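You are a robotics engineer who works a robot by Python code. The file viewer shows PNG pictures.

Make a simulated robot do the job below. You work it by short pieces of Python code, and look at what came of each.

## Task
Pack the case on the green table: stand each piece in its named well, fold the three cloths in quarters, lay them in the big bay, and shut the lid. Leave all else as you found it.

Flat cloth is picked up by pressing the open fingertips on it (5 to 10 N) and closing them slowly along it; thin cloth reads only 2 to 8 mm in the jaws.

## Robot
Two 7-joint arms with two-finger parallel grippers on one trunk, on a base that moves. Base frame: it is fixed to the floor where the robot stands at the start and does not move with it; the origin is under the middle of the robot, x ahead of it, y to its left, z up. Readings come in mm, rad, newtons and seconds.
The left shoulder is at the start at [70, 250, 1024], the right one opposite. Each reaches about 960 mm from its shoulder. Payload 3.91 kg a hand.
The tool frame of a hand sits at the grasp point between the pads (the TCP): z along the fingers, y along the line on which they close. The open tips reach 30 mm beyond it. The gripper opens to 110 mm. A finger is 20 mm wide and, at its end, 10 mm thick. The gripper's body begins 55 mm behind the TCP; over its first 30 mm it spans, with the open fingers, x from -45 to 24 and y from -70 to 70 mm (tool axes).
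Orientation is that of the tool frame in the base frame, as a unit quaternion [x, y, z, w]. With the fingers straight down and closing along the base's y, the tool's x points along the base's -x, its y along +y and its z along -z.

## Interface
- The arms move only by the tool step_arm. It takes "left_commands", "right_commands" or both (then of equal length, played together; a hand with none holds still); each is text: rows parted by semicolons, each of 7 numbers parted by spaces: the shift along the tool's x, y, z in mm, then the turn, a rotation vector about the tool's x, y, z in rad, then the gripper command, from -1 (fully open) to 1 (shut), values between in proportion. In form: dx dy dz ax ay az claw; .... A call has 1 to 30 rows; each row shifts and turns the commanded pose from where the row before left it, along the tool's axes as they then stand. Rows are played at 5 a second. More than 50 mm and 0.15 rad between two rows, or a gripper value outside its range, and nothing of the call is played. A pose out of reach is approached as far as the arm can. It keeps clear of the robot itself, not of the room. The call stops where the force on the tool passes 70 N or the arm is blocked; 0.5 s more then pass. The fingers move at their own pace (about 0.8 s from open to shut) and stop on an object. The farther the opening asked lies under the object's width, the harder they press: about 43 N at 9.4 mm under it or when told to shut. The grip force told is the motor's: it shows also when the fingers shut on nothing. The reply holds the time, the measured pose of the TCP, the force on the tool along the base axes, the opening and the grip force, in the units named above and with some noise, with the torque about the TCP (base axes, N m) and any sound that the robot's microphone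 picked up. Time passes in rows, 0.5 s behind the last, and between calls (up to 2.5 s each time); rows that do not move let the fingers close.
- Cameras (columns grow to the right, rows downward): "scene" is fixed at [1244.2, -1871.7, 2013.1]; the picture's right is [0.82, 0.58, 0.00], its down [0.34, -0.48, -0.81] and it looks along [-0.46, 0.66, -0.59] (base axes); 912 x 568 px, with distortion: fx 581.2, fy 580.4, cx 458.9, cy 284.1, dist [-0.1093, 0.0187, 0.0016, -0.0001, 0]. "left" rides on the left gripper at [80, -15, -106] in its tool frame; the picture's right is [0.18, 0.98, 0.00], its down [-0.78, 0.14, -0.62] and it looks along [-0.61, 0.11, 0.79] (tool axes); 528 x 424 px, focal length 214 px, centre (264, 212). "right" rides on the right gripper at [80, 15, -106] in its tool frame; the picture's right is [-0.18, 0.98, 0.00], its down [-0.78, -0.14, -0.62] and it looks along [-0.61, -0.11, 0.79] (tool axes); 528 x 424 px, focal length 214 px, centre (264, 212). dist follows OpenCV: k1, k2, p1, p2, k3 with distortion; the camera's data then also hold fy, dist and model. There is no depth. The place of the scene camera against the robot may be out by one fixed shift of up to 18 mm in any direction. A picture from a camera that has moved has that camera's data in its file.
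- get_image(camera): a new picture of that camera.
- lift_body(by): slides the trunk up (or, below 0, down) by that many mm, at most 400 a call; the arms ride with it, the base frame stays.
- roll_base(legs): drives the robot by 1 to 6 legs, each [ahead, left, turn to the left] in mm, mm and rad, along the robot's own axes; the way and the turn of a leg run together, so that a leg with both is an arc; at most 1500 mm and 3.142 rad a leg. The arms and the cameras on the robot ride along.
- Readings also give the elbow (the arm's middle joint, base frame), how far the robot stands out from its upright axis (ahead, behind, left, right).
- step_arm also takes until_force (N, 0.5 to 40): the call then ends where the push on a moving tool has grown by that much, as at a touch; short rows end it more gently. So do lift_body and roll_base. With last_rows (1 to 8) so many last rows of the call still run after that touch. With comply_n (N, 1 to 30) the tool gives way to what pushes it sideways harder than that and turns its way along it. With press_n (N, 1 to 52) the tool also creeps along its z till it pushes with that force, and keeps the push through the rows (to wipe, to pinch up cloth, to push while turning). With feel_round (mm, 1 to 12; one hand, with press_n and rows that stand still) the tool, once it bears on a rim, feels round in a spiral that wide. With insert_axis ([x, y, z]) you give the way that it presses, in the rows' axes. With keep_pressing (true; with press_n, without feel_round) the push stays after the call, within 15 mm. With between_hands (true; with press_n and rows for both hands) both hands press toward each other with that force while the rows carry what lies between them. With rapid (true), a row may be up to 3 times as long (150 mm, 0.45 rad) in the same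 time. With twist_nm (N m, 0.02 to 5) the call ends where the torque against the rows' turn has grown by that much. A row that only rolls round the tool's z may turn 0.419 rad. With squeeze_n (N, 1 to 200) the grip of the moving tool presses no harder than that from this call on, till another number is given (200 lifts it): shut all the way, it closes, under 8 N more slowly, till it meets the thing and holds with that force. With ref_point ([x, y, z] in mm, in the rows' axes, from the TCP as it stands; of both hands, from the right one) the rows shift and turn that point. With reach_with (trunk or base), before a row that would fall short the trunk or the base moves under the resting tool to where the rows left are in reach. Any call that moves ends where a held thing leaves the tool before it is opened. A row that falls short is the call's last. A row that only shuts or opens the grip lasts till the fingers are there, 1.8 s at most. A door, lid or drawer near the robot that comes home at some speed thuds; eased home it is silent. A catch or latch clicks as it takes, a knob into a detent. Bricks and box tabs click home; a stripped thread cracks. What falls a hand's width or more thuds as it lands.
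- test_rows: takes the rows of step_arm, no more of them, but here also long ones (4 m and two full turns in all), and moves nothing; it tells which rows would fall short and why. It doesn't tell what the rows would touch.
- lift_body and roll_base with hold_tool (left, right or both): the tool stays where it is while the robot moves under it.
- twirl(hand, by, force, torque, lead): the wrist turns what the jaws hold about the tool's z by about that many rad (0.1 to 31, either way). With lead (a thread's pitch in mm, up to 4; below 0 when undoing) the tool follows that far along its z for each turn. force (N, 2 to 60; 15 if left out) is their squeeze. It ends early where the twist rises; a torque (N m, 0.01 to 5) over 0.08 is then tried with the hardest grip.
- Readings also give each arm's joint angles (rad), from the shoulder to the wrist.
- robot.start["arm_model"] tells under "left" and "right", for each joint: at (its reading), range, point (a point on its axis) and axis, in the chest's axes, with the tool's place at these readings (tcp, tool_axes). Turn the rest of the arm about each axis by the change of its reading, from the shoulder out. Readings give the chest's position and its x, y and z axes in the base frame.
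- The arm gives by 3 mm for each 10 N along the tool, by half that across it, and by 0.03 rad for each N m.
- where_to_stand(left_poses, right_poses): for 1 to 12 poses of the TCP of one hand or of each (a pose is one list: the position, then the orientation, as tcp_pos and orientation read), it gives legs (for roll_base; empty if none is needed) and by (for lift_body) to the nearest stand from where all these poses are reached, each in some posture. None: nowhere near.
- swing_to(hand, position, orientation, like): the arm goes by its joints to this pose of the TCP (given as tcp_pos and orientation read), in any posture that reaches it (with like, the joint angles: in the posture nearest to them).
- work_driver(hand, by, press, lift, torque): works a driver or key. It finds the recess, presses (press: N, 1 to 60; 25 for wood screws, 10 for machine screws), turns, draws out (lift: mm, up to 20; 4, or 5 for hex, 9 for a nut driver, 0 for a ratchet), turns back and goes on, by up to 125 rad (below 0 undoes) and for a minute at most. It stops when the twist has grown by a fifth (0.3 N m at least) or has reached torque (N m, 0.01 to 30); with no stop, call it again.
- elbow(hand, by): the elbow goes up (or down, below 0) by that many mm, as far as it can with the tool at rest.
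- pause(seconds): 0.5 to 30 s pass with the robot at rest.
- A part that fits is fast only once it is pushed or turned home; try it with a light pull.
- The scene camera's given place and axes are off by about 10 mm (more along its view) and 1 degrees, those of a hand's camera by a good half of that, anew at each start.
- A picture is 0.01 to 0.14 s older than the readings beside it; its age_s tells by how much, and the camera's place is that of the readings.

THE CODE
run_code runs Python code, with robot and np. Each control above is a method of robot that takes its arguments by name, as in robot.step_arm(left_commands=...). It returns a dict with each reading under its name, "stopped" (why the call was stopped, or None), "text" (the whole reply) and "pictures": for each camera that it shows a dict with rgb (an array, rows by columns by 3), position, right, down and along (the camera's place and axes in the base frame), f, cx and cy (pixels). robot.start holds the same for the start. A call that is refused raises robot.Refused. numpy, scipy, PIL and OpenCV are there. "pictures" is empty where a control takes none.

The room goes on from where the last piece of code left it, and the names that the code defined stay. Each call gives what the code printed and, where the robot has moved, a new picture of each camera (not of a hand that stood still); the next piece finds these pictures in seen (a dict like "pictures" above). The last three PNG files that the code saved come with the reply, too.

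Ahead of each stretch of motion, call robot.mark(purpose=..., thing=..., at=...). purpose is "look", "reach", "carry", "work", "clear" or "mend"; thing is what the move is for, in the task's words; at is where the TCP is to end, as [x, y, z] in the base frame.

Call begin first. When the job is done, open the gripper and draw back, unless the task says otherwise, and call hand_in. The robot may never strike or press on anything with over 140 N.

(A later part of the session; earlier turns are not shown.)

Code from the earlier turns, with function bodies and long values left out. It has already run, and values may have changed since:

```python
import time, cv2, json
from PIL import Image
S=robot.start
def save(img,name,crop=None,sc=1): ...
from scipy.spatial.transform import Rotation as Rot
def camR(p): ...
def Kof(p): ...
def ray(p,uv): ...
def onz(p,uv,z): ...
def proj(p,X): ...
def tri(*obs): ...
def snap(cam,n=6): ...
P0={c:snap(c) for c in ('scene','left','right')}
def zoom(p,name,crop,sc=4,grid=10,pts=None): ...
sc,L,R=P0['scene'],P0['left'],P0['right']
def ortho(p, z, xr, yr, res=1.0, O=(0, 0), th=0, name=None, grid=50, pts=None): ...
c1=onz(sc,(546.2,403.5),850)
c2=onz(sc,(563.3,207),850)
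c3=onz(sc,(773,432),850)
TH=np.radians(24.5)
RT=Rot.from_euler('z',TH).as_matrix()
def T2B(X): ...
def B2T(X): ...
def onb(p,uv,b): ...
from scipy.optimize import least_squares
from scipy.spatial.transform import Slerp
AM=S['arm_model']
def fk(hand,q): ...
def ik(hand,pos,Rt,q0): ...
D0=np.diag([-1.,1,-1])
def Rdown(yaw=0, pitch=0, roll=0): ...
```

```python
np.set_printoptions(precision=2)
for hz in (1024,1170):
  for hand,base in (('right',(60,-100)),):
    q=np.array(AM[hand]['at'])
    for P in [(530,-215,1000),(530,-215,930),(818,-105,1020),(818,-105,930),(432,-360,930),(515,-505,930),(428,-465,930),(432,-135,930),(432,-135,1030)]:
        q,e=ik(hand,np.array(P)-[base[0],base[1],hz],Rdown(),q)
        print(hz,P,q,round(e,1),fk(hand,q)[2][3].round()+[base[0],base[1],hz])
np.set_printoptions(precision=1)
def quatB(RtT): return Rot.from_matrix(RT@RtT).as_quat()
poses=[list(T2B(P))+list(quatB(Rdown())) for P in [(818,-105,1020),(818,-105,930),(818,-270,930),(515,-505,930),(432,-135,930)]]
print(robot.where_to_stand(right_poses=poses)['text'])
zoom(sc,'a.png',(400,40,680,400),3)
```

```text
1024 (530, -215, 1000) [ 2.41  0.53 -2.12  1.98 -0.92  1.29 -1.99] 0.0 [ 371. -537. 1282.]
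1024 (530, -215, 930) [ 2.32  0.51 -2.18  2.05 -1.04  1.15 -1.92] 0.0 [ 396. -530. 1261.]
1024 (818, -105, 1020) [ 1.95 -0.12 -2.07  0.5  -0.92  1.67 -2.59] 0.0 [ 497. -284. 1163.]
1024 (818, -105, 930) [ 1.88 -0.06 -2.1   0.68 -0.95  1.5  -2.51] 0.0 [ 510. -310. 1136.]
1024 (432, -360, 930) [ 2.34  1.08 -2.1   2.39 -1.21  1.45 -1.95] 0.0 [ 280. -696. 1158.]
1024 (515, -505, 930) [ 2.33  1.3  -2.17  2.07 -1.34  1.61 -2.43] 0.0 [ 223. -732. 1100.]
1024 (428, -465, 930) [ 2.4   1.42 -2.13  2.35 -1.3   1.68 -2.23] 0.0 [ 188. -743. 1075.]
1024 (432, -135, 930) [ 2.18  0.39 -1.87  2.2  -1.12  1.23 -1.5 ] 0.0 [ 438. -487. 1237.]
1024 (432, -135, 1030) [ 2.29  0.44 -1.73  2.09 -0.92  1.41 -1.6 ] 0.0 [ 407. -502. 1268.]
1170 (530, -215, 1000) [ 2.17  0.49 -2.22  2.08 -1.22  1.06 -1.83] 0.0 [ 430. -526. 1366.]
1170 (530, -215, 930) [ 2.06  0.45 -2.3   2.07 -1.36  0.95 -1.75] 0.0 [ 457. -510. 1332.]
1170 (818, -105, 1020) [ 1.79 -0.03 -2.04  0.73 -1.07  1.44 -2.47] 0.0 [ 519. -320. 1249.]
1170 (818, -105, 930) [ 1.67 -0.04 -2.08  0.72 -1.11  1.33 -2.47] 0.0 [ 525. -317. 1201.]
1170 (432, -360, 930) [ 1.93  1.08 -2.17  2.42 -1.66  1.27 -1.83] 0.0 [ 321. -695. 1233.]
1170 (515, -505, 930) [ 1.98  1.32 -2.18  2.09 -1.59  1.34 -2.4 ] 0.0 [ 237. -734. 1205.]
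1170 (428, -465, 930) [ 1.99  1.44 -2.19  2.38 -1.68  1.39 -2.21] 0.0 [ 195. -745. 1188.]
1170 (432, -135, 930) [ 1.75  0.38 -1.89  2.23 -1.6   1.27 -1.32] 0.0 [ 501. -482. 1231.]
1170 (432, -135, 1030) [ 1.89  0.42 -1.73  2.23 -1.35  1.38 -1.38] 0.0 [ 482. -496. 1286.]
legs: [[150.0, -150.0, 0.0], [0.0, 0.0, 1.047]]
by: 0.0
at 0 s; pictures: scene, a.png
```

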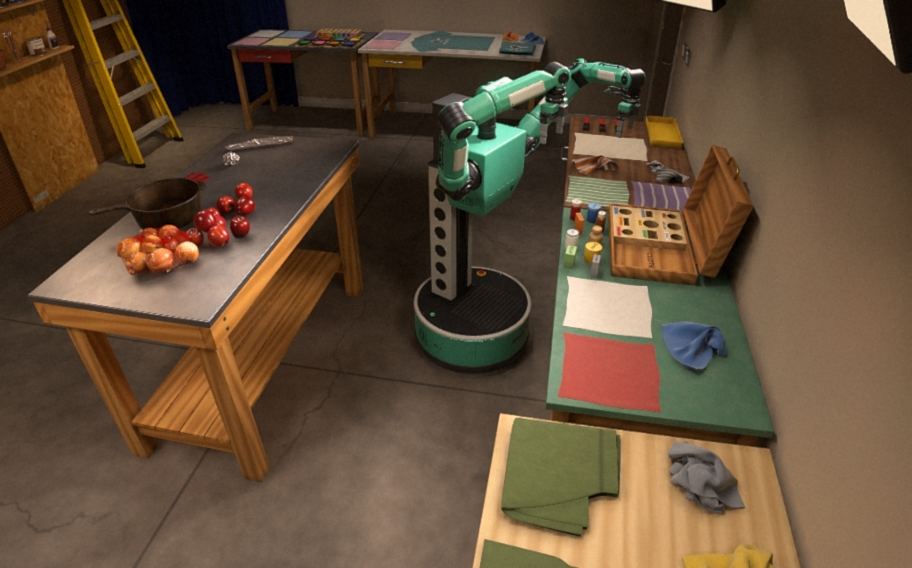

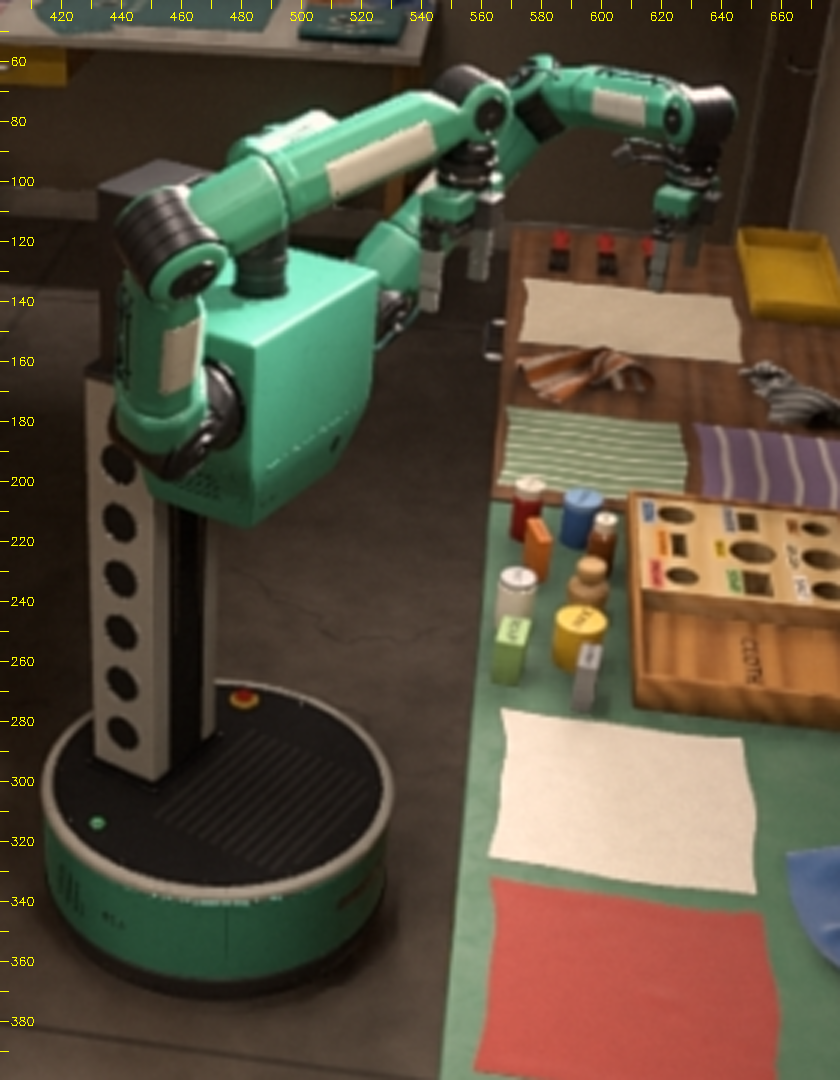

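```python
print('leg feet',B2T(onz(R,(302,58),0)),B2T(onz(R,(307,51),0)),B2T(onz(R,(320,45),0)))
ST={'r':S}
def upd(r):
    if 'left_tcp_pos' in r or 'right_tcp_pos' in r:
        d=dict(ST['r']);d.update(r);ST['r']=d
    return r
def pose(h):
    r=ST['r'];return B2T(r[h+'_tcp_pos']),RT.T@Rot.from_quat(r[h+'_orientation']).as_matrix()
def eul(Rm): 
    e=Rot.from_matrix(Rm@D0).as_euler('ZYX',degrees=True);return np.array([e[0],-e[1],e[2]])
def rep(r=None,hs=('left','right')):
    r0=r or ST['r'];r=ST['r']
    print('t',r['time_s'],'stopped:',r0.get('stopped'))
    for h in hs:
        p,Rm=pose(h);print(' ',h,p,eul(Rm),'F',B2T(r[h+'_contact_force']),'open',r[h+'_opening'],'grip',r[h+'_finger_force'],'q',[round(x,2) for x in r[h+'_joint angles']])
    keys=('time_s','left_','right_','trunk','robot x','stands','chest')
    for l in r0['text'].split('\n'):
        if not l.startswith(keys): print('  >',l)
def leg_to(a,b,hd):
    x,y,h=ST['r']['robot x, y, heading'];tg=T2B([a,b,0])[:2];th=TH+np.radians(hd)-h
    d=np.array([[np.cos(h),np.sin(h)],[-np.sin(h),np.cos(h)]])@(tg-[x,y])
    if abs(th)>1e-4:
        V=np.array([[np.sin(th),-(1-np.cos(th))],[1-np.cos(th),np.sin(th)]])/th;d=np.linalg.solve(V,d)
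    return [float(d[0]),float(d[1]),float(th)]
lg=leg_to(65,-20,0);print(lg)
robot.mark(purpose='reach',thing='pieces and case',at=list(T2B([467,-151,1276])))
r=upd(robot.roll_base(legs=[lg]));print(r['text']);rep(r)
```

```text
leg feet [406.  -96.1   0. ] [394.8 -60.7   0. ] [410.8   5.3   0. ]
[68.42378092822759, -1.84123139093874, 0.4266056667386107]
time_s: 2.0
left_tcp_pos: [393.0, 520.9, 1175.8]
left_orientation: [-0.21, 0.978, -0.002, 0.003]
left_contact_force: [-0.1, -0.2, -0.2]
left_moment: [0.03, -0.01, -0.01]
left_opening: 110.0
left_finger_force: 0.0
left_joint angles: [-0.393, 2.349, 0.822, 1.634, 2.307, -1.744, 0.607]
left_elbow: [29.9, 570.1, 1288.1]
right_tcp_pos: [488.4, 57.2, 1275.6]
right_orientation: [-0.21, 0.978, 0.004, -0.003]
right_contact_force: [-0.2, -0.6, 0.1]
right_moment: [0.1, -0.04, -0.01]
right_opening: 110.0
right_finger_force: 0.1
right_joint angles: [2.749, 0.52, -1.922, 1.606, -0.562, 1.838, -2.098]
right_elbow: [438.1, -295.0, 1350.0]
trunk travel left (down, up): [-459.0, 481.0]
robot x, y, heading: [67.8, 11.1, 0.421]
stands out: [560.0, 290.0, 610.0, 510.0]
chest position: [69.8, 14.5, 1023.4]
chest axes: [[0.913, 0.4079, -0.0031], [-0.4079, 0.913, -0.0008], [0.0025, 0.002, 1.0]]
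t 2.0 stopped: None
  left [ 573.6  311.  1175.8] [-0.3  0.3 -0.3] F [-0.2 -0.1 -0.2] open 110.0 grip 0.0 q [-0.39, 2.35, 0.82, 1.63, 2.31, -1.74, 0.61]
  right [ 468.1 -150.5 1275.6] [-0.3 -0.2  0.5] F [-0.4 -0.5  0.1] open 110.0 grip 0.1 q [2.75, 0.52, -1.92, 1.61, -0.56, 1.84, -2.1]
at 2 s; pictures: scene, right, left
```

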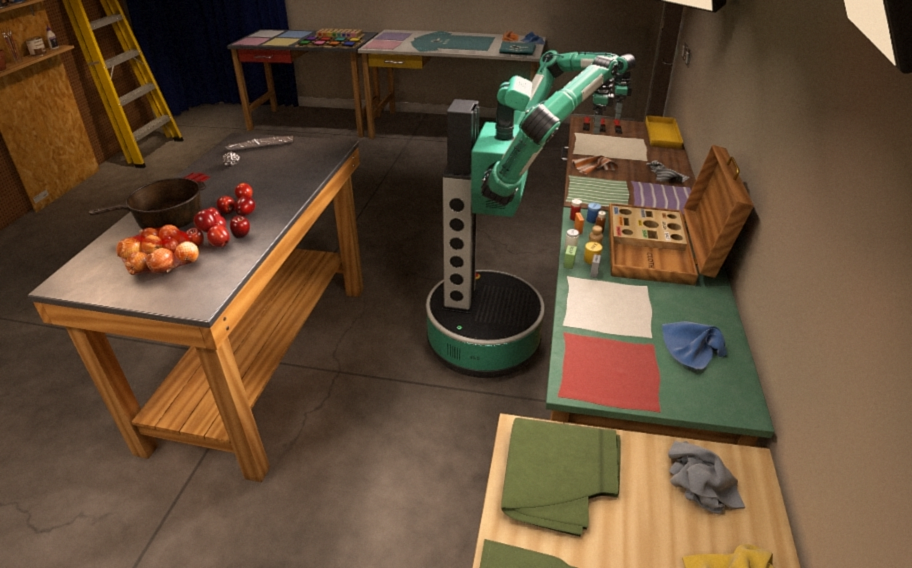

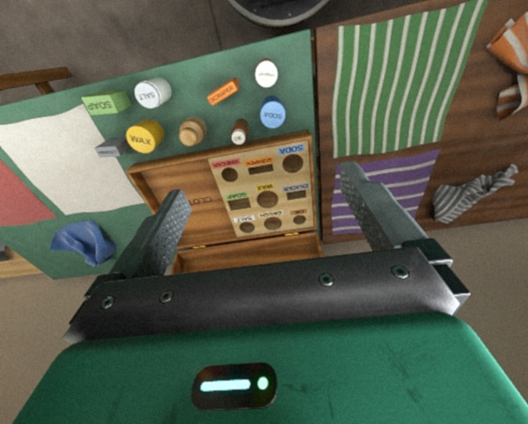

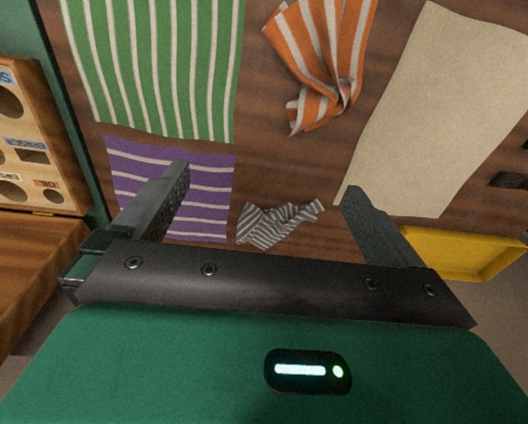

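```python
def snap(cam,n=6):
    rs=[robot.get_image(camera=cam) for i in range(n)]
    ps=[r['pictures'][cam] for r in rs]
    p=dict(ps[-1]); p['rgb']=np.mean([q['rgb'].astype(float) for q in ps],0).round().astype(np.uint8)
    for k in ('position','right','down','along'): p[k]=np.mean([q[k] for q in ps],0)
    p['cam']=cam;p['open']=ST['r'].get(cam+'_opening');p['sd']=np.std([q['position'] for q in ps],0)
    return p
V={}
V['r0']=P0['right'];V['l0']=P0['left'];V['r0']['cam']='right';V['l0']['cam']='left'
V['r1']=snap('right');V['l1']=snap('left');print(V['r1']['sd'],V['r1']['position'],robot.get_image(camera='right').keys())
zoom(V['r1'],'a.png',(70,30,330,260),5)
ortho(V['r1'],897,(350,900),(-600,0),0.6,th=TH,name='b.png')
zoom(V['r1'],'c.png',(60,140,480,330),3)
```

```text
[0. 0. 0.] [ 410.8   36.3 1382.2] dict_keys(['stopped', 'text', 'taken', 'pictures'])
at 2 s; pictures: a.png, b.png, c.png
```

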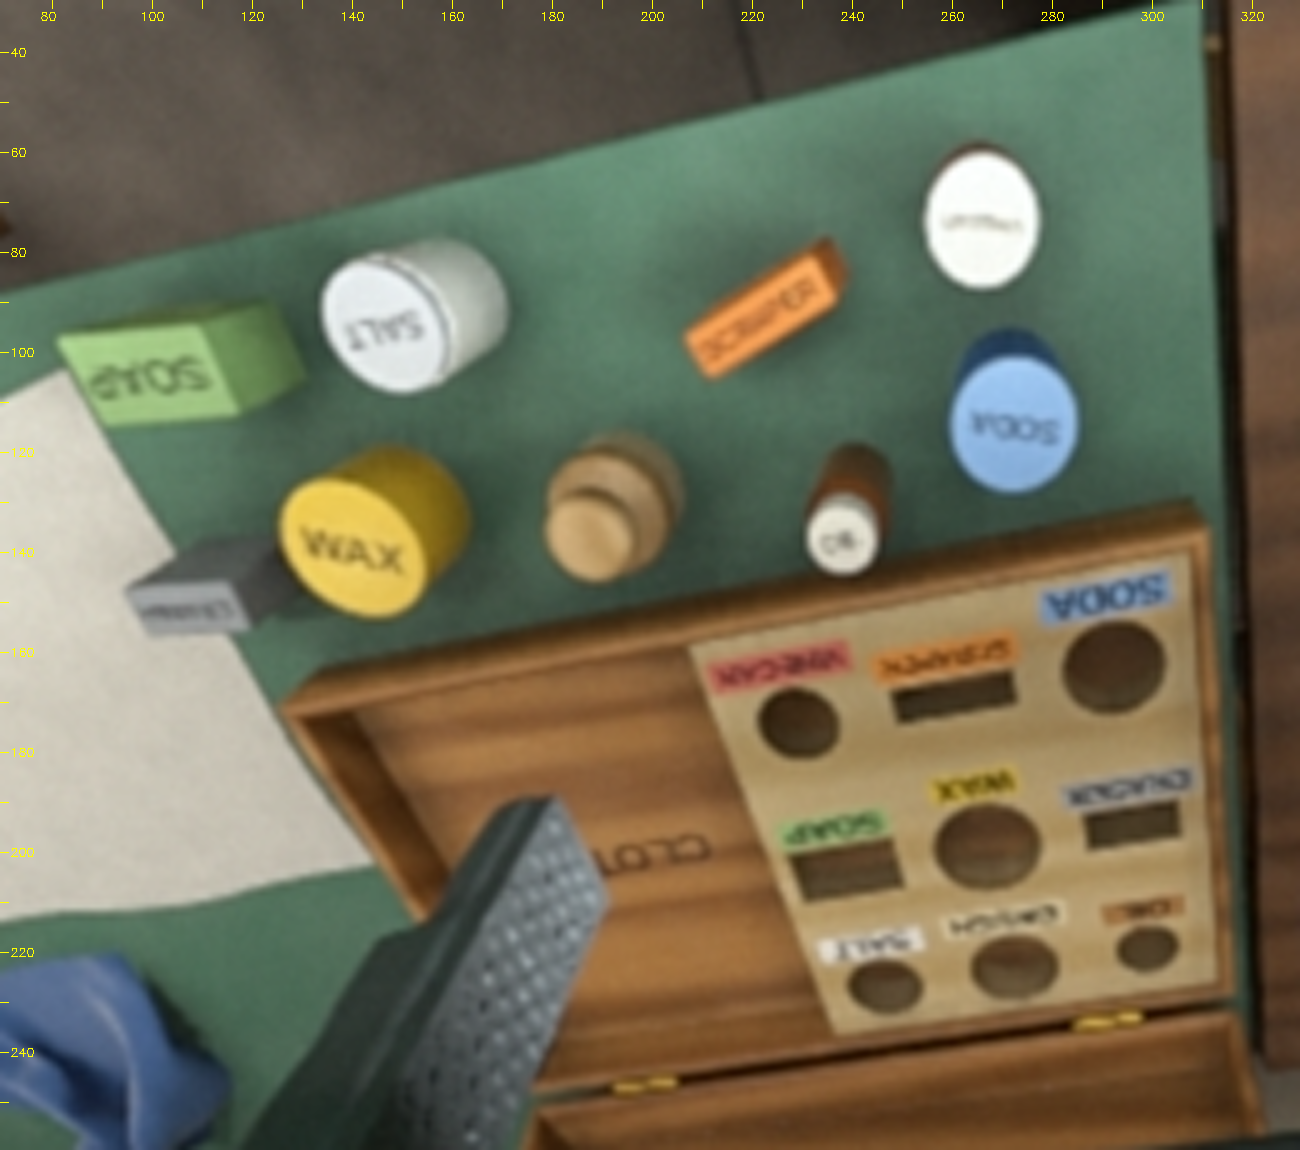

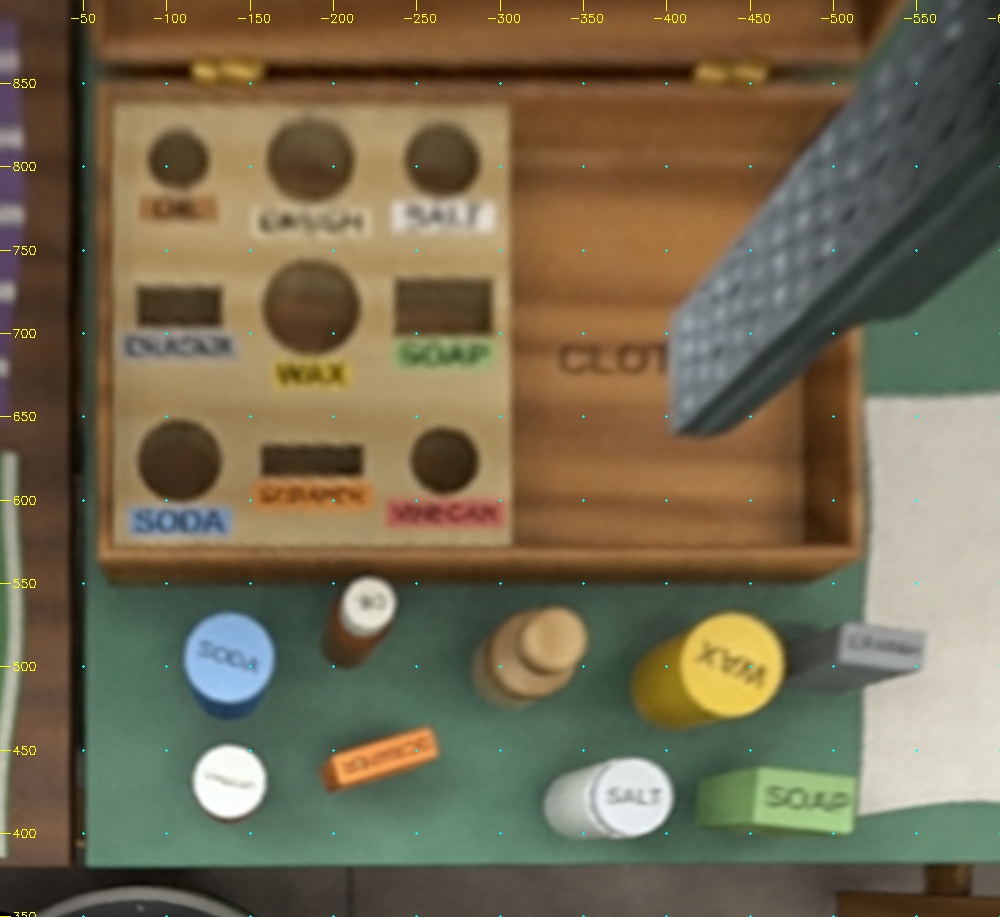

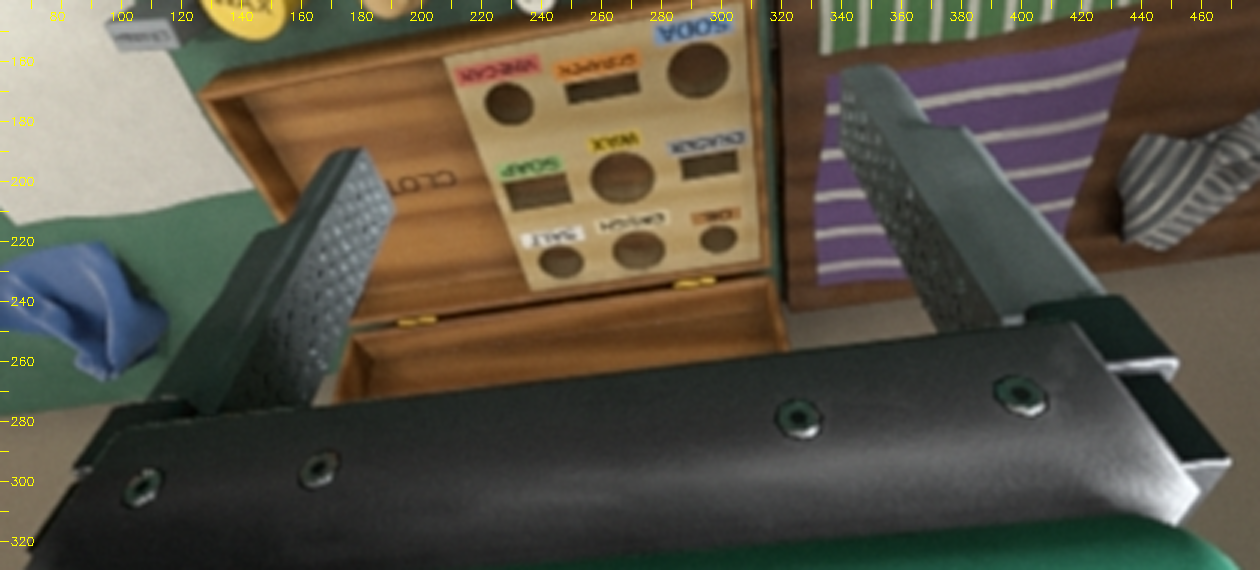

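```python
from scipy.ndimage import map_coordinates,gaussian_filter
def mount(h):
    s=1 if h=='right' else -1
    return np.array([80,15*s,-106.])
# nominal mount rotation from start readings
MR={h:camR(S['pictures'][h])@Rot.from_quat(S[h+'_orientation']).as_matrix() for h in ('left','right')}
def nomR(h):
    s=1 if h=='right' else -1
    al=np.array([0,0,0.])-mount(h);al/=np.linalg.norm(al)
    return al
print(MR['right'].round(3).tolist(),nomR('right').round(3).tolist())
for h in ('left','right'):
    p=S['pictures'][h];Rt=Rot.from_quat(S[h+'_orientation']).as_matrix()
    print((np.array(p['position'])-S[h+'_tcp_pos'])@Rt)
tc={'position':mount('right'),'right':MR['right'][0],'down':MR['right'][1],'along':MR['right'][2],'f':214.4,'cx':264,'cy':212}
pts=proj(tc,[[x,y,30] for y in (-55,55,-65,65) for x in (10,-10)]);print(pts)
zoom(V['r1'],'a.png',(130,170,220,280),10,pts=pts)
zoom(V['r1'],'b.png',(320,145,420,255),10,pts=pts)
```

```text
[[-0.18, 0.984, -0.001], [-0.776, -0.143, -0.615], [-0.605, -0.11, 0.789]] [-0.599, -0.112, 0.793]
[  79.6  -14.4 -105.9]
[  79.6   14.1 -106.1]
[[187.1 185.7]
 [197.2 207.2]
 [340.5 160.3]
 [339.5 185.4]
 [174.3 187.8]
 [185.2 209. ]
 [355.7 157.7]
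 [353.5 183.2]]
at 2 s; pictures: a.png, b.png
```

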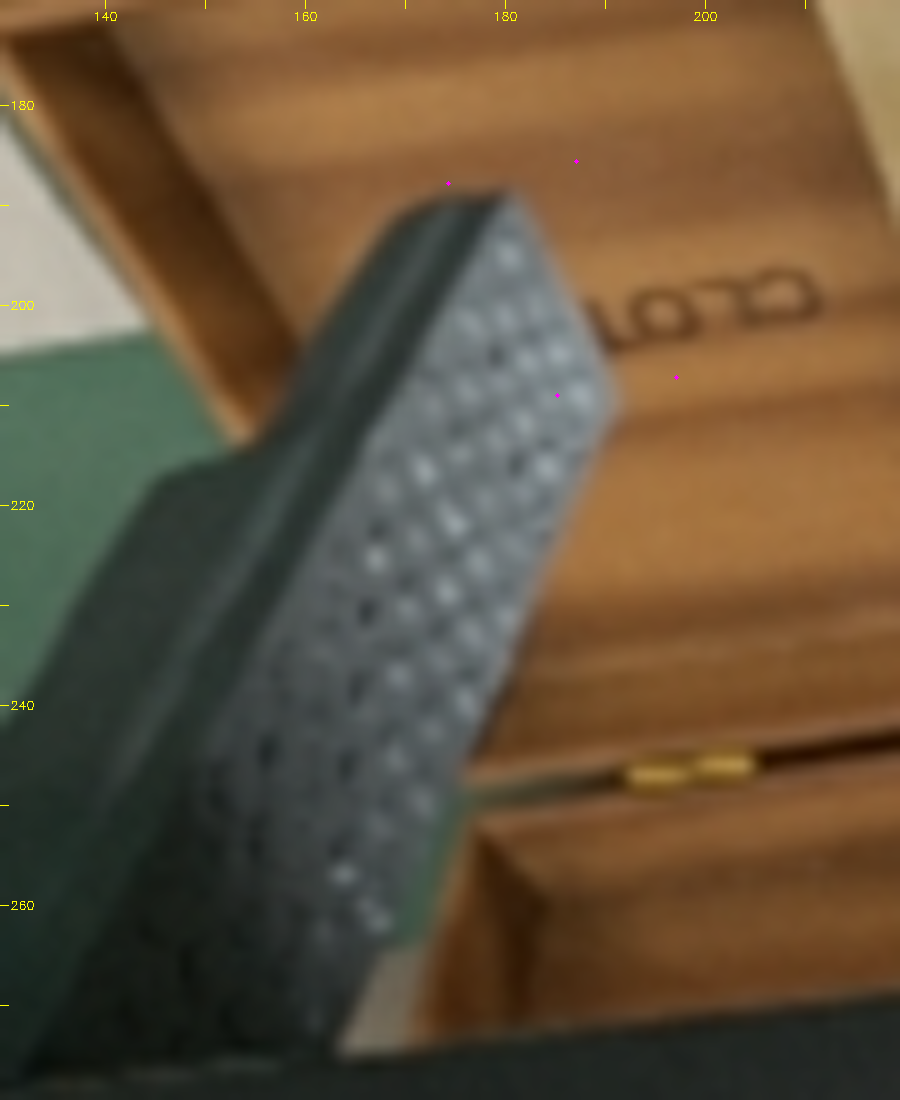

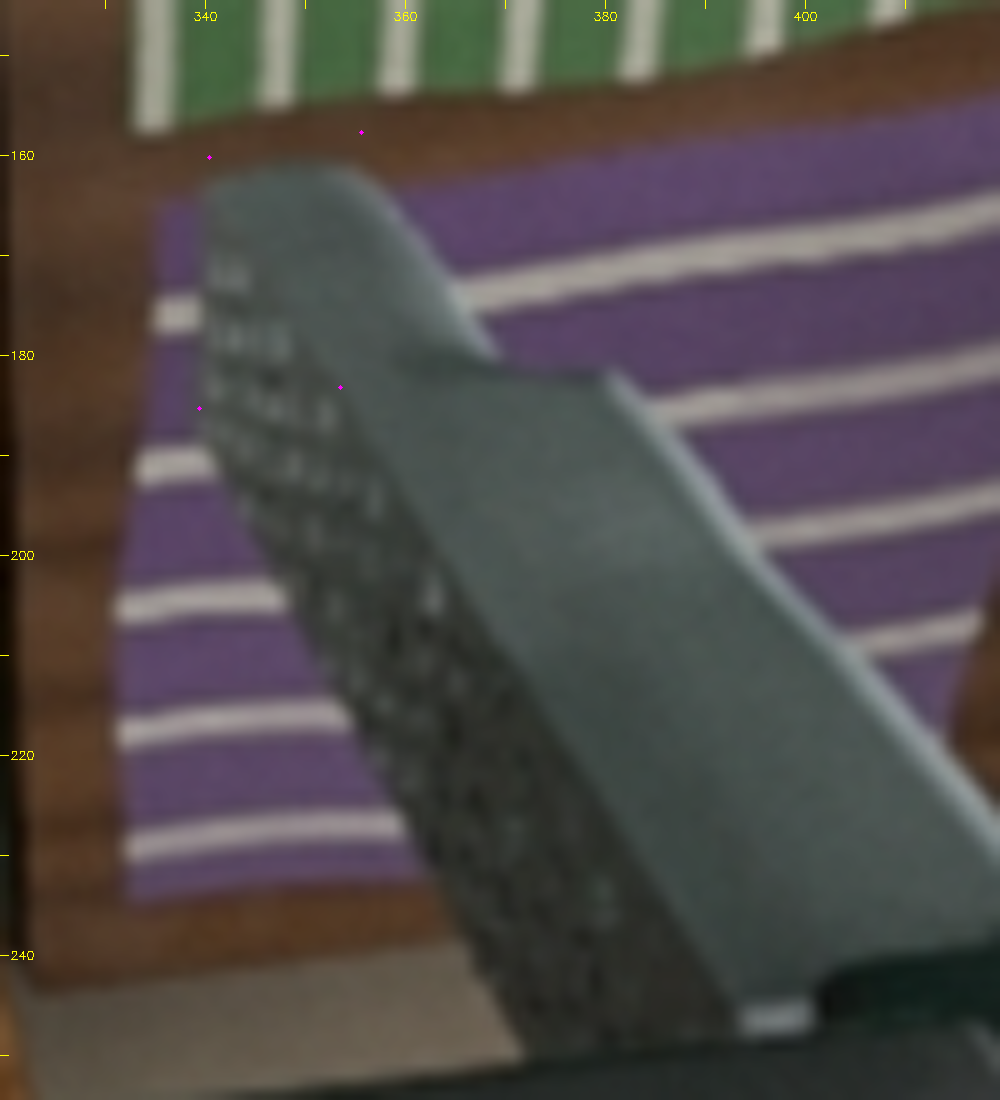

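```python
GR={'left':110.,'right':110.}
def gcmd(o): return float(np.clip(1-2*o/110.,-1,1))
def path(p0,R0,g0,wps,v=48,w=0.14,acc=22,rad=40,vend=None):
    """wps: list of (pos,R,opening); None keeps the last. Gives a list of poses, one a row."""
    Ps=[np.array(p0,float)];Rs=[R0];Gs=[g0]
    for p,Rm,g in wps:
        Ps.append(Ps[-1] if p is None else np.array(p,float));Rs.append(Rs[-1] if Rm is None else Rm);Gs.append(Gs[-1] if g is None else g)
    Ps=np.array(Ps);n=len(Ps);sl=Slerp(range(n),Rot.from_matrix(np.array(Rs)))
    t=np.linspace(0,n-1,(n-1)*200+1);X=np.stack([np.interp(t,range(n),Ps[:,k]) for k in range(3)],1)
    Ln=np.linalg.norm(np.diff(Ps,axis=0),axis=1)
    for i in range(1,n-1):
        if min(Ln[i-1],Ln[i])<1e-3 or rad<=0: continue
        f0=min(.5,rad/Ln[i-1]);f1=min(.5,rad/Ln[i]);A=Ps[i]+(Ps[i-1]-Ps[i])*f0;B=Ps[i]+(Ps[i+1]-Ps[i])*f1
        m=(t>=i-f0)&(t<=i+f1);u=np.where(t[m]<i,(t[m]-(i-f0))/f0/2,.5+(t[m]-i)/f1/2)[:,None]
        X[m]=(1-u)**2*A+2*u*(1-u)*Ps[i]+u*u*B
    Q=sl(t);da=(Q[:-1].inv()*Q[1:]).magnitude()
    ds=np.maximum(np.linalg.norm(np.diff(X,axis=0),axis=1),da*v/w)+1e-9;s=np.r_[0,np.cumsum(ds)];Lt=s[-1]
    for N in range(1,400):
        k=np.arange(N);vv=np.minimum(v,np.minimum(acc*(k+1),(vend or acc*.7)+acc*(N-1-k)))
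        if vv.sum()>=Lt: break
    tt=np.clip(np.interp(np.cumsum(vv)/vv.sum()*Lt,s,t),0,n-1)
    return [(np.array([np.interp(x,t,X[:,k]) for k in range(3)]),sl(x).as_matrix(),float(np.interp(x,range(n),Gs))) for x in tt]
def rows(p,Rm,seq):
    out=[]
    for q,Rq,g in seq:
        d=Rm.T@(q-p);a=Rot.from_matrix(Rm.T@Rq).as_rotvec()
        if np.linalg.norm(d)<1e-6:d*=0
        if np.linalg.norm(a)<1e-7:a*=0
        out.append('%.3f %.3f %.3f %.5f %.5f %.5f %.4f'%(*d,*a,gcmd(g)));p,Rm=q,Rq
    return out
MD={'left':[],'right':[]}
def fine(h):
    """told TCP pose from the camera's told pose (finer than the rounded readings), table frame"""
    p=robot.get_image(camera=h)['pictures'][h];return toolof(p,h)
def toolof(p,h):
    Rt=camR(p).T@MR[h];return B2T(np.array(p['position'])-Rt@mount(h)),RT.T@Rt
def play(seqs,start=None,test=False,**kw):
    n=max(len(s) for s in seqs.values());rw={}
    for h,s in seqs.items():
        s=list(s)+[s[-1]]*(n-len(s));p,Rm=(start or {}).get(h) or pose(h);rw[h]=rows(p,Rm,s)
    for i in range(0,n,30):
        a={h+'_commands':';'.join(x[i:i+30]) for h,x in rw.items()}
        if test: print(robot.test_rows(**a)['text']);return
        r=upd(robot.step_arm(**a,**kw))
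        for h,s in seqs.items(): GR[h]=s[min(i+29,len(s)-1)][2]
        if r['stopped']: break
    return r
def go(h,wps,purpose=None,thing=None,hold=0,pk={},test=False,**kw):
    p,Rm=pose(h);s=path(p,Rm,GR[h],wps,**pk);s=s+[s[-1]]*hold
    if purpose and not test: robot.mark(purpose=purpose,thing=thing,at=[float(x) for x in T2B(s[-1][0])])
    r=play({h:s},test=test,**kw)
    if r: rep(r,(h,))
    return r
print('oil top',B2T(tri((V['r1'],(238,137.3)),(V['l0'],(62.5,123.7)),(sc,(601.3,212.3)))[0]),tri((V['r1'],(238,137.3)),(V['l0'],(62.5,123.7)),(sc,(601.3,212.3)))[1])
r=go('right',[((515,-205,1060),Rdown(),110)],'reach','oil')
V['r2']=snap('right');print(fine('right')[0],eul(fine('right')[1]))
zoom(V['r2'],'a.png',(0,0,528,300),2.5)
```

```text
oil top [ 531.1 -217.6  931.8] [4.5, 5.7, 1.5]
t 4.5 stopped: None
  right [ 513.7 -206.3 1061.2] [-0.1 -0.1 -0.1] F [-0.1 -0.6  0. ] open 110.0 grip 0.0 q [2.55, 0.72, -2.1, 2.02, -0.87, 1.48, -2.08]
  > right joints allow a turn about the tool's z of: [5.411, -1.047]
[ 513.9 -207.4 1061.2] [-0.  -0.1 -0.1]
at 5 s; pictures: scene, right, a.png
```

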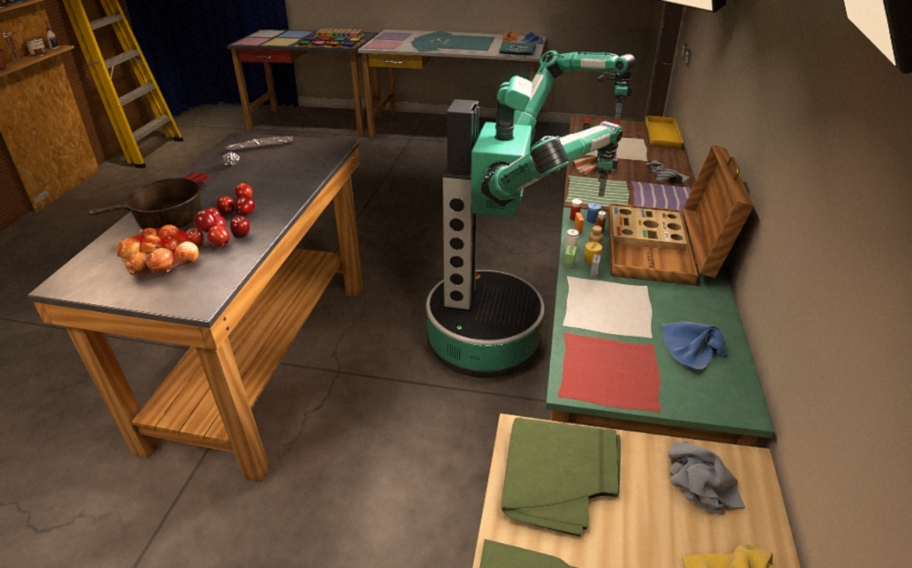

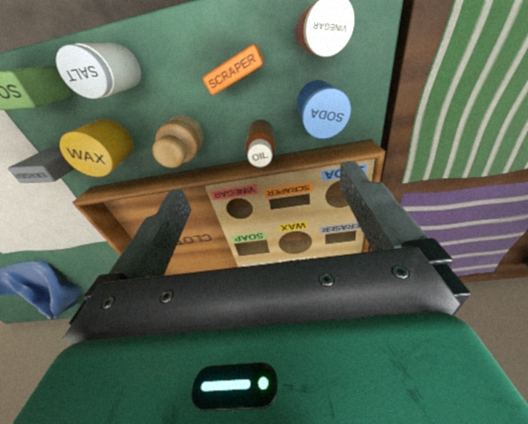

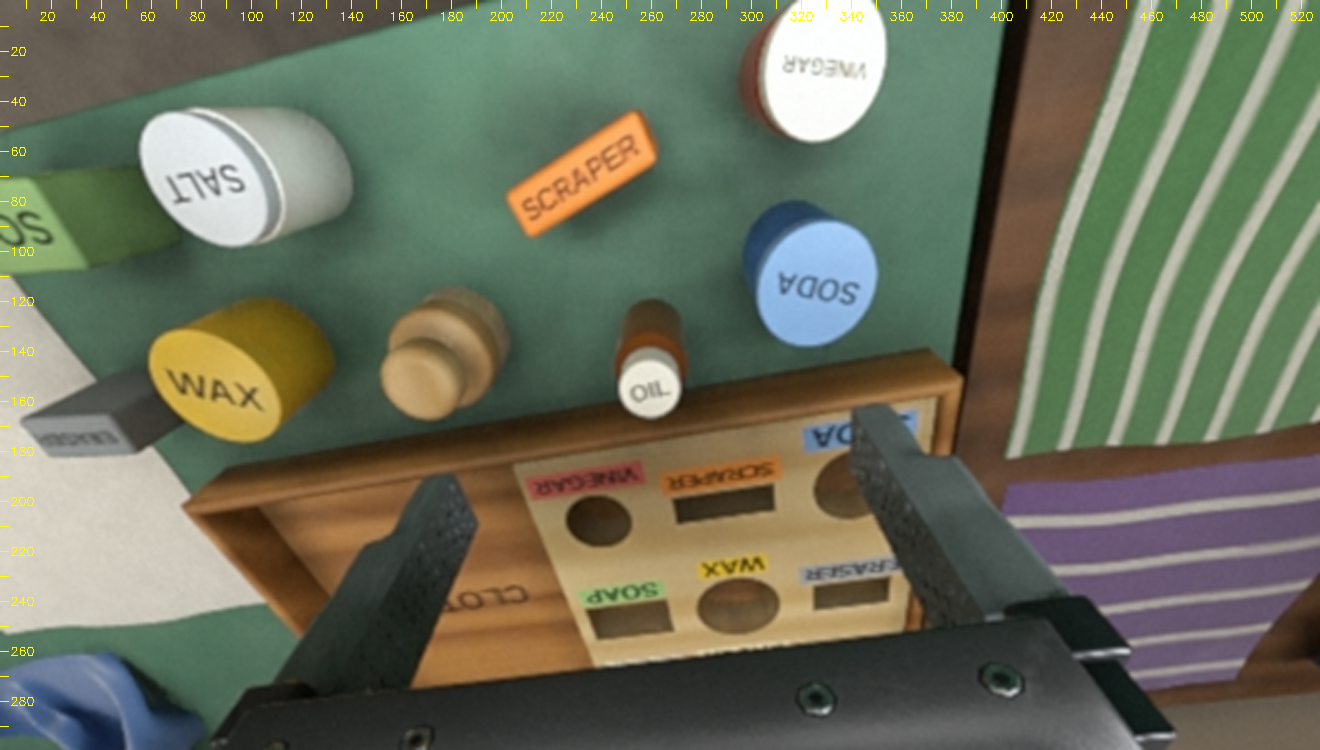

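```python
# features in table frame: circle [a,b,z,r]; rect [a,b,z,half along b,half along a,yaw deg]
FE={'p_vinegar':[430,-137,930,20],'p_soda':[505,-136,918,23],'p_oil':[528,-217,930,14],'p_salt':[424,-364,925,21],'p_wax':[497,-424,915,27],
 'p_scraper':[442,-222,928,29,8,-20],'p_soap':[422,-466,922,26,16,0],'p_eraser':[507,-507,922,23,10,-5],
 'w_oil':[804,-107,897,18],'w_brush':[804,-186,897,26],'w_salt':[804,-265,897,23],'w_wax':[716,-187,897,29],'w_soda':[624,-108,897,25],'w_vinegar':[624,-267,897,20],
 'w_eraser':[716,-107,897,26,12,0],'w_soap':[716,-266,897,29,17,0],'w_scraper':[624,-187,897,31,10,0]}
FE={k:np.array(v,float) for k,v in FE.items()}
def contour(f,n=64):
    if len(f)==4:
        t=np.arange(n)*2*np.pi/n;N=np.c_[np.cos(t),np.sin(t)];xy=N*f[3]
    else:
        hb,ha=f[3],f[4];xy=[];N=[]
        nb=int(n/2*hb/(ha+hb));na=n//2-nb
        for s in (1,-1):
            for u in np.linspace(-hb+2.5,hb-2.5,nb): xy.append((s*ha,u));N.append((s,0))
            for u in np.linspace(-ha+2.5,ha-2.5,na): xy.append((u,s*hb));N.append((0,s))
        c,s=np.cos(np.radians(f[5])),np.sin(np.radians(f[5]));M=np.array([[c,-s],[s,c]]);xy=np.array(xy)@M.T;N=np.array(N)@M.T
    return np.c_[xy+f[:2],np.full(len(xy),f[2])],np.c_[N,np.zeros(len(N))]
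DL={'left':np.zeros(6),'right':np.zeros(6),'scene':np.zeros(6)}
DV={}
def corr(p,d=None,dv=None):
    """camera with its mount error d (camera axes: mm, rad) and this view's own error dv (base axes)"""
    d=DL[p['cam']] if d is None else d
    Rc=camR(p);q=dict(p);pos=np.array(p['position'])+Rc.T@d[:3];Rn=(Rc.T@Rot.from_rotvec(d[3:]).as_matrix()).T
    if dv is not None: pos=pos+dv[:3];Rn=Rn@Rot.from_rotvec(dv[3:]).as_matrix().T
    q['position']=pos;q['right'],q['down'],q['along']=Rn;return q
def cv_(n): return corr(V[n],dv=DV.get(n))
def toolcam(h,d=None):
    return corr({'position':mount(h),'right':MR[h][0],'down':MR[h][1],'along':MR[h][2],'f':214.4,'cx':264,'cy':212,'cam':h},d)
def gmask(p):
    m=np.zeros(p['rgb'].shape[:2],np.uint8)
    if p['cam']=='scene': return m
    tc=toolcam(p['cam']);o=(p.get('open') or 110)/2
    for s in (1,-1):
        for box in ([(x,s*y,z) for x in (-10,10) for y in (o,o+10) for z in (30,-55)],[(x,s*y,z) for x in (-10,10) for y in (o,o+19) for z in (8,-55)]):
            cv2.fillConvexPoly(m,cv2.convexHull(proj(tc,box).round().astype(np.int32)),1)
    pl=[(0,290),(100,282),(420,246),(528,236),(528,424),(0,424)] if p['cam']=='right' else [(0,228),(110,238),(430,268),(528,276),(528,424),(0,424)]
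    cv2.fillPoly(m,[np.array(pl)],1)
    return cv2.dilate(m,np.ones((7,7),np.uint8))
def edges(p,f,srch=5,ref=2.0,mask=None,keep=None):
    X,N=contour(f)
    if keep is not None: k=keep(X,N);X,N=X[k],N[k]
    uv=proj(p,T2B(X));tg=proj(p,T2B(X+np.cross([0,0,1],N)*.5))-uv;nn=np.c_[tg[:,1],-tg[:,0]];nn/=np.linalg.norm(nn,axis=1,keepdims=True)
    img=p['rgb'].astype(float);H,W=img.shape[:2];mask=gmask(p) if mask is None else mask
    ok=np.isfinite(uv[:,0])&(uv[:,0]>4)&(uv[:,0]<W-5)&(uv[:,1]>4)&(uv[:,1]<H-5)
    ok[ok]&=mask[uv[ok,1].astype(int),uv[ok,0].astype(int)]==0
    if ok.mean()<.5: return None
    uv,nn=uv[ok],nn[ok]
    sm=lambda P:np.stack([map_coordinates(img[...,c],[P[...,1],P[...,0]],order=1,mode='nearest') for c in range(3)],-1)
    gr=lambda P,n:np.linalg.norm(sm(P+.8*n)-sm(P-.8*n),axis=-1)
    sh=np.array([(x,y) for x in np.arange(-srch,srch+.1,.5) for y in np.arange(-srch,srch+.1,.5)])
    scr=np.sqrt(gr(uv[None]+sh[:,None],nn[None])).mean(1);uv=uv+sh[scr.argmax()]
    ts=np.arange(-ref,ref+.01,.125);g=gr(uv[:,None]+ts[None,:,None]*nn[:,None],nn[:,None]);out=[]
    for i in range(len(uv)):
        j=g[i].argmax()
        if 0<j<len(ts)-1 and g[i,j]>10:
            w=np.clip(g[i]-.75*g[i,j],0,None)*(abs(ts-ts[j])<1.2);out.append(uv[i]+nn[i]*(w@ts)/w.sum())
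    return np.array(out) if len(out)>10 else None
def cres(p,uv,f):
    """signed distance of edge pixels to the outline, in px"""
    def sd(uv):
        q=B2T(onz(p,uv,f[2]))[:,:2]-f[:2]
        if len(f)==4: return np.linalg.norm(q,axis=1)-f[3]
        c,s=np.cos(np.radians(f[5])),np.sin(np.radians(f[5]));q=q@np.array([[c,-s],[s,c]])
        return np.maximum(abs(q[:,0])-f[4],abs(q[:,1])-f[3])
    d=sd(uv);return d/np.maximum(np.hypot(sd(uv+[.1,0])-d,sd(uv+[0,.1])-d)*10,.05)
def fit1(p,f,free=None,**kw):
    f=np.array(f,float);free=free or ([0,1,3] if len(f)==4 else [0,1,3,4,5])
    for it in range(2):
        e=edges(p,f,**(kw if it==0 else {**kw,'srch':.5,'ref':1.5}))
        if e is None: return None,None,None
        def fn(x): g=f.copy();g[free]=x;return cres(p,e,g)
        r=least_squares(fn,f[free],loss='cauchy',f_scale=.3);f[free]=r.x
    return f,e,float(np.median(abs(r.fun)))
FC={'right':[((10,-55,30),(181.0,188.2)),((-10,-55,30),(191.8,210.0)),((10,55,30),(339.5,162.3)),((-10,55,30),(339.0,188.0))],'left':[]}
def fing(h,d): return np.concatenate([proj(toolcam(h,d),X)-uv for X,uv in FC[h]]) if FC[h] else np.zeros(0)
DL['right']=least_squares(lambda d:np.r_[fing('right',d)/.5,d[:3]/4,d[3:]/.007],np.zeros(6)).x;print(DL['right'][:3],np.degrees(DL['right'][3:]),fing('right',DL['right']))
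OB={}
for vn in ('r0','r1','r2'):
    p=cv_(vn);allp=[]
    for k,f in FE.items():
        g,e,m=fit1(p,f)
        if g is not None: OB[vn,k]=e;allp.append(e);print(vn,k,g,len(e),round(m,2))
    zoom(V[vn],vn+'.png',{'r0':(200,70,440,250),'r1':(70,40,330,250),'r2':(0,0,380,270)}[vn],{'r0':5,'r1':5,'r2':3.5}[vn],pts=np.concatenate(allp))
```

```text
[ 2.3 -2.4  5.2] [ 0.   0.1 -0.1] [ 0.1 -0.1  0.1  0.2  0.2 -0.1 -0.3  0. ]
r0 p_vinegar [ 430.3 -133.8  930.    19.8] 64 0.07
r0 p_soda [ 501.4 -133.6  918.    25.3] 64 0.07
r0 p_salt [ 420.9 -360.7  925.    21.2] 63 0.13
r0 p_wax [ 495.5 -422.   915.    29.5] 64 0.05
r0 p_scraper [ 428.2 -251.6  928.    55.2    4.8  -15.7] 27 0.57
r0 p_soap [ 415.7 -460.1  922.    27.7   16.2   -6.8] 64 0.04
r0 p_eraser [ 502.9 -502.3  922.    23.5   11.6   -8. ] 60 0.08
r0 w_salt [ 798.6 -262.7  897.    21.2] 36 0.08
r0 w_soda [ 621.4 -104.9  897.    24.6] 51 0.09
r0 w_vinegar [ 620.7 -263.5  897.    19.5] 43 0.08
r0 w_soap [ 711.2 -158.6  897.   133.    16.2    0.6] 40 0.05
r1 p_vinegar [ 429.5 -135.4  930.    19.8] 64 0.04
r1 p_soda [ 500.7 -135.1  918.    25.2] 64 0.04
r1 p_oil [ 527.9 -212.4  930.    14.2] 64 0.06
r1 p_salt [ 421.9 -361.5  925.    21.2] 61 0.05
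r1 p_wax [ 497.9 -422.   915.    29.2] 64 0.05
r1 p_scraper [ 438.4 -214.4  928.    21.5    8.2  -19.8] 24 0.49
r1 p_soap [ 420.  -458.9  922.    27.9   15.8   -6.3] 56 0.04
r1 p_eraser [ 506.5 -502.1  922.    23.8   11.5   -7.4] 61 0.07
r1 w_oil [ 800.9 -104.5  897.    17.6] 64 0.09
r1 w_brush [ 800.7 -182.8  897.    25.6] 64 0.09
r1 w_salt [ 800.5 -260.9  897.    22.1] 64 0.08
r1 w_wax [ 713.9 -183.4  897.    28.7] 64 0.05
r1 w_soda [ 622.4 -105.4  897.    24.6] 64 0.06
r1 w_vinegar [ 622.8 -262.5  897.    20. ] 64 0.06
r1 w_eraser [ 713.7 -105.3  897.    25.1   11.8   -0. ] 64 0.06
r1 w_soap [ 713.9 -261.8  897.    29.1   16.7    0.1] 64 0.05
r1 w_scraper [ 622.6 -184.   897.    30.2    9.3   -0. ] 64 0.06
r2 p_vinegar [ 433.4 -135.6  930.    19.6] 47 0.09
r2 p_soda [ 504.9 -135.8  918.    24.9] 64 0.07
r2 p_oil [ 532.  -213.3  930.    13.7] 64 0.12
r2 p_salt [ 425.3 -360.9  925.    21. ] 64 0.07
r2 p_wax [ 500.6 -420.9  915.    28.4] 64 0.05
r2 p_scraper [ 428.2 -266.8  928.    73.8    7.3  -16.3] 12 0.28
r2 p_eraser [ 508.6 -499.1  922.    23.1   11.1   -7.7] 62 0.06
r2 w_wax [ 714.7 -186.2  897.    28.7] 64 0.11
r2 w_vinegar [ 624.5 -263.9  897.    20.1] 64 0.08
r2 w_eraser [ 715.1 -108.6  897.    25.4   12.    -0.2] 64 0.08
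r2 w_soap [ 714.2 -263.5  897.    29.    16.7   -0.3] 64 0.07
r2 w_scraper [ 624.8 -186.4  897.    30.     9.5   -0.2] 64 0.07
at 5 s; pictures: r0.png, r1.png, r2.png
```

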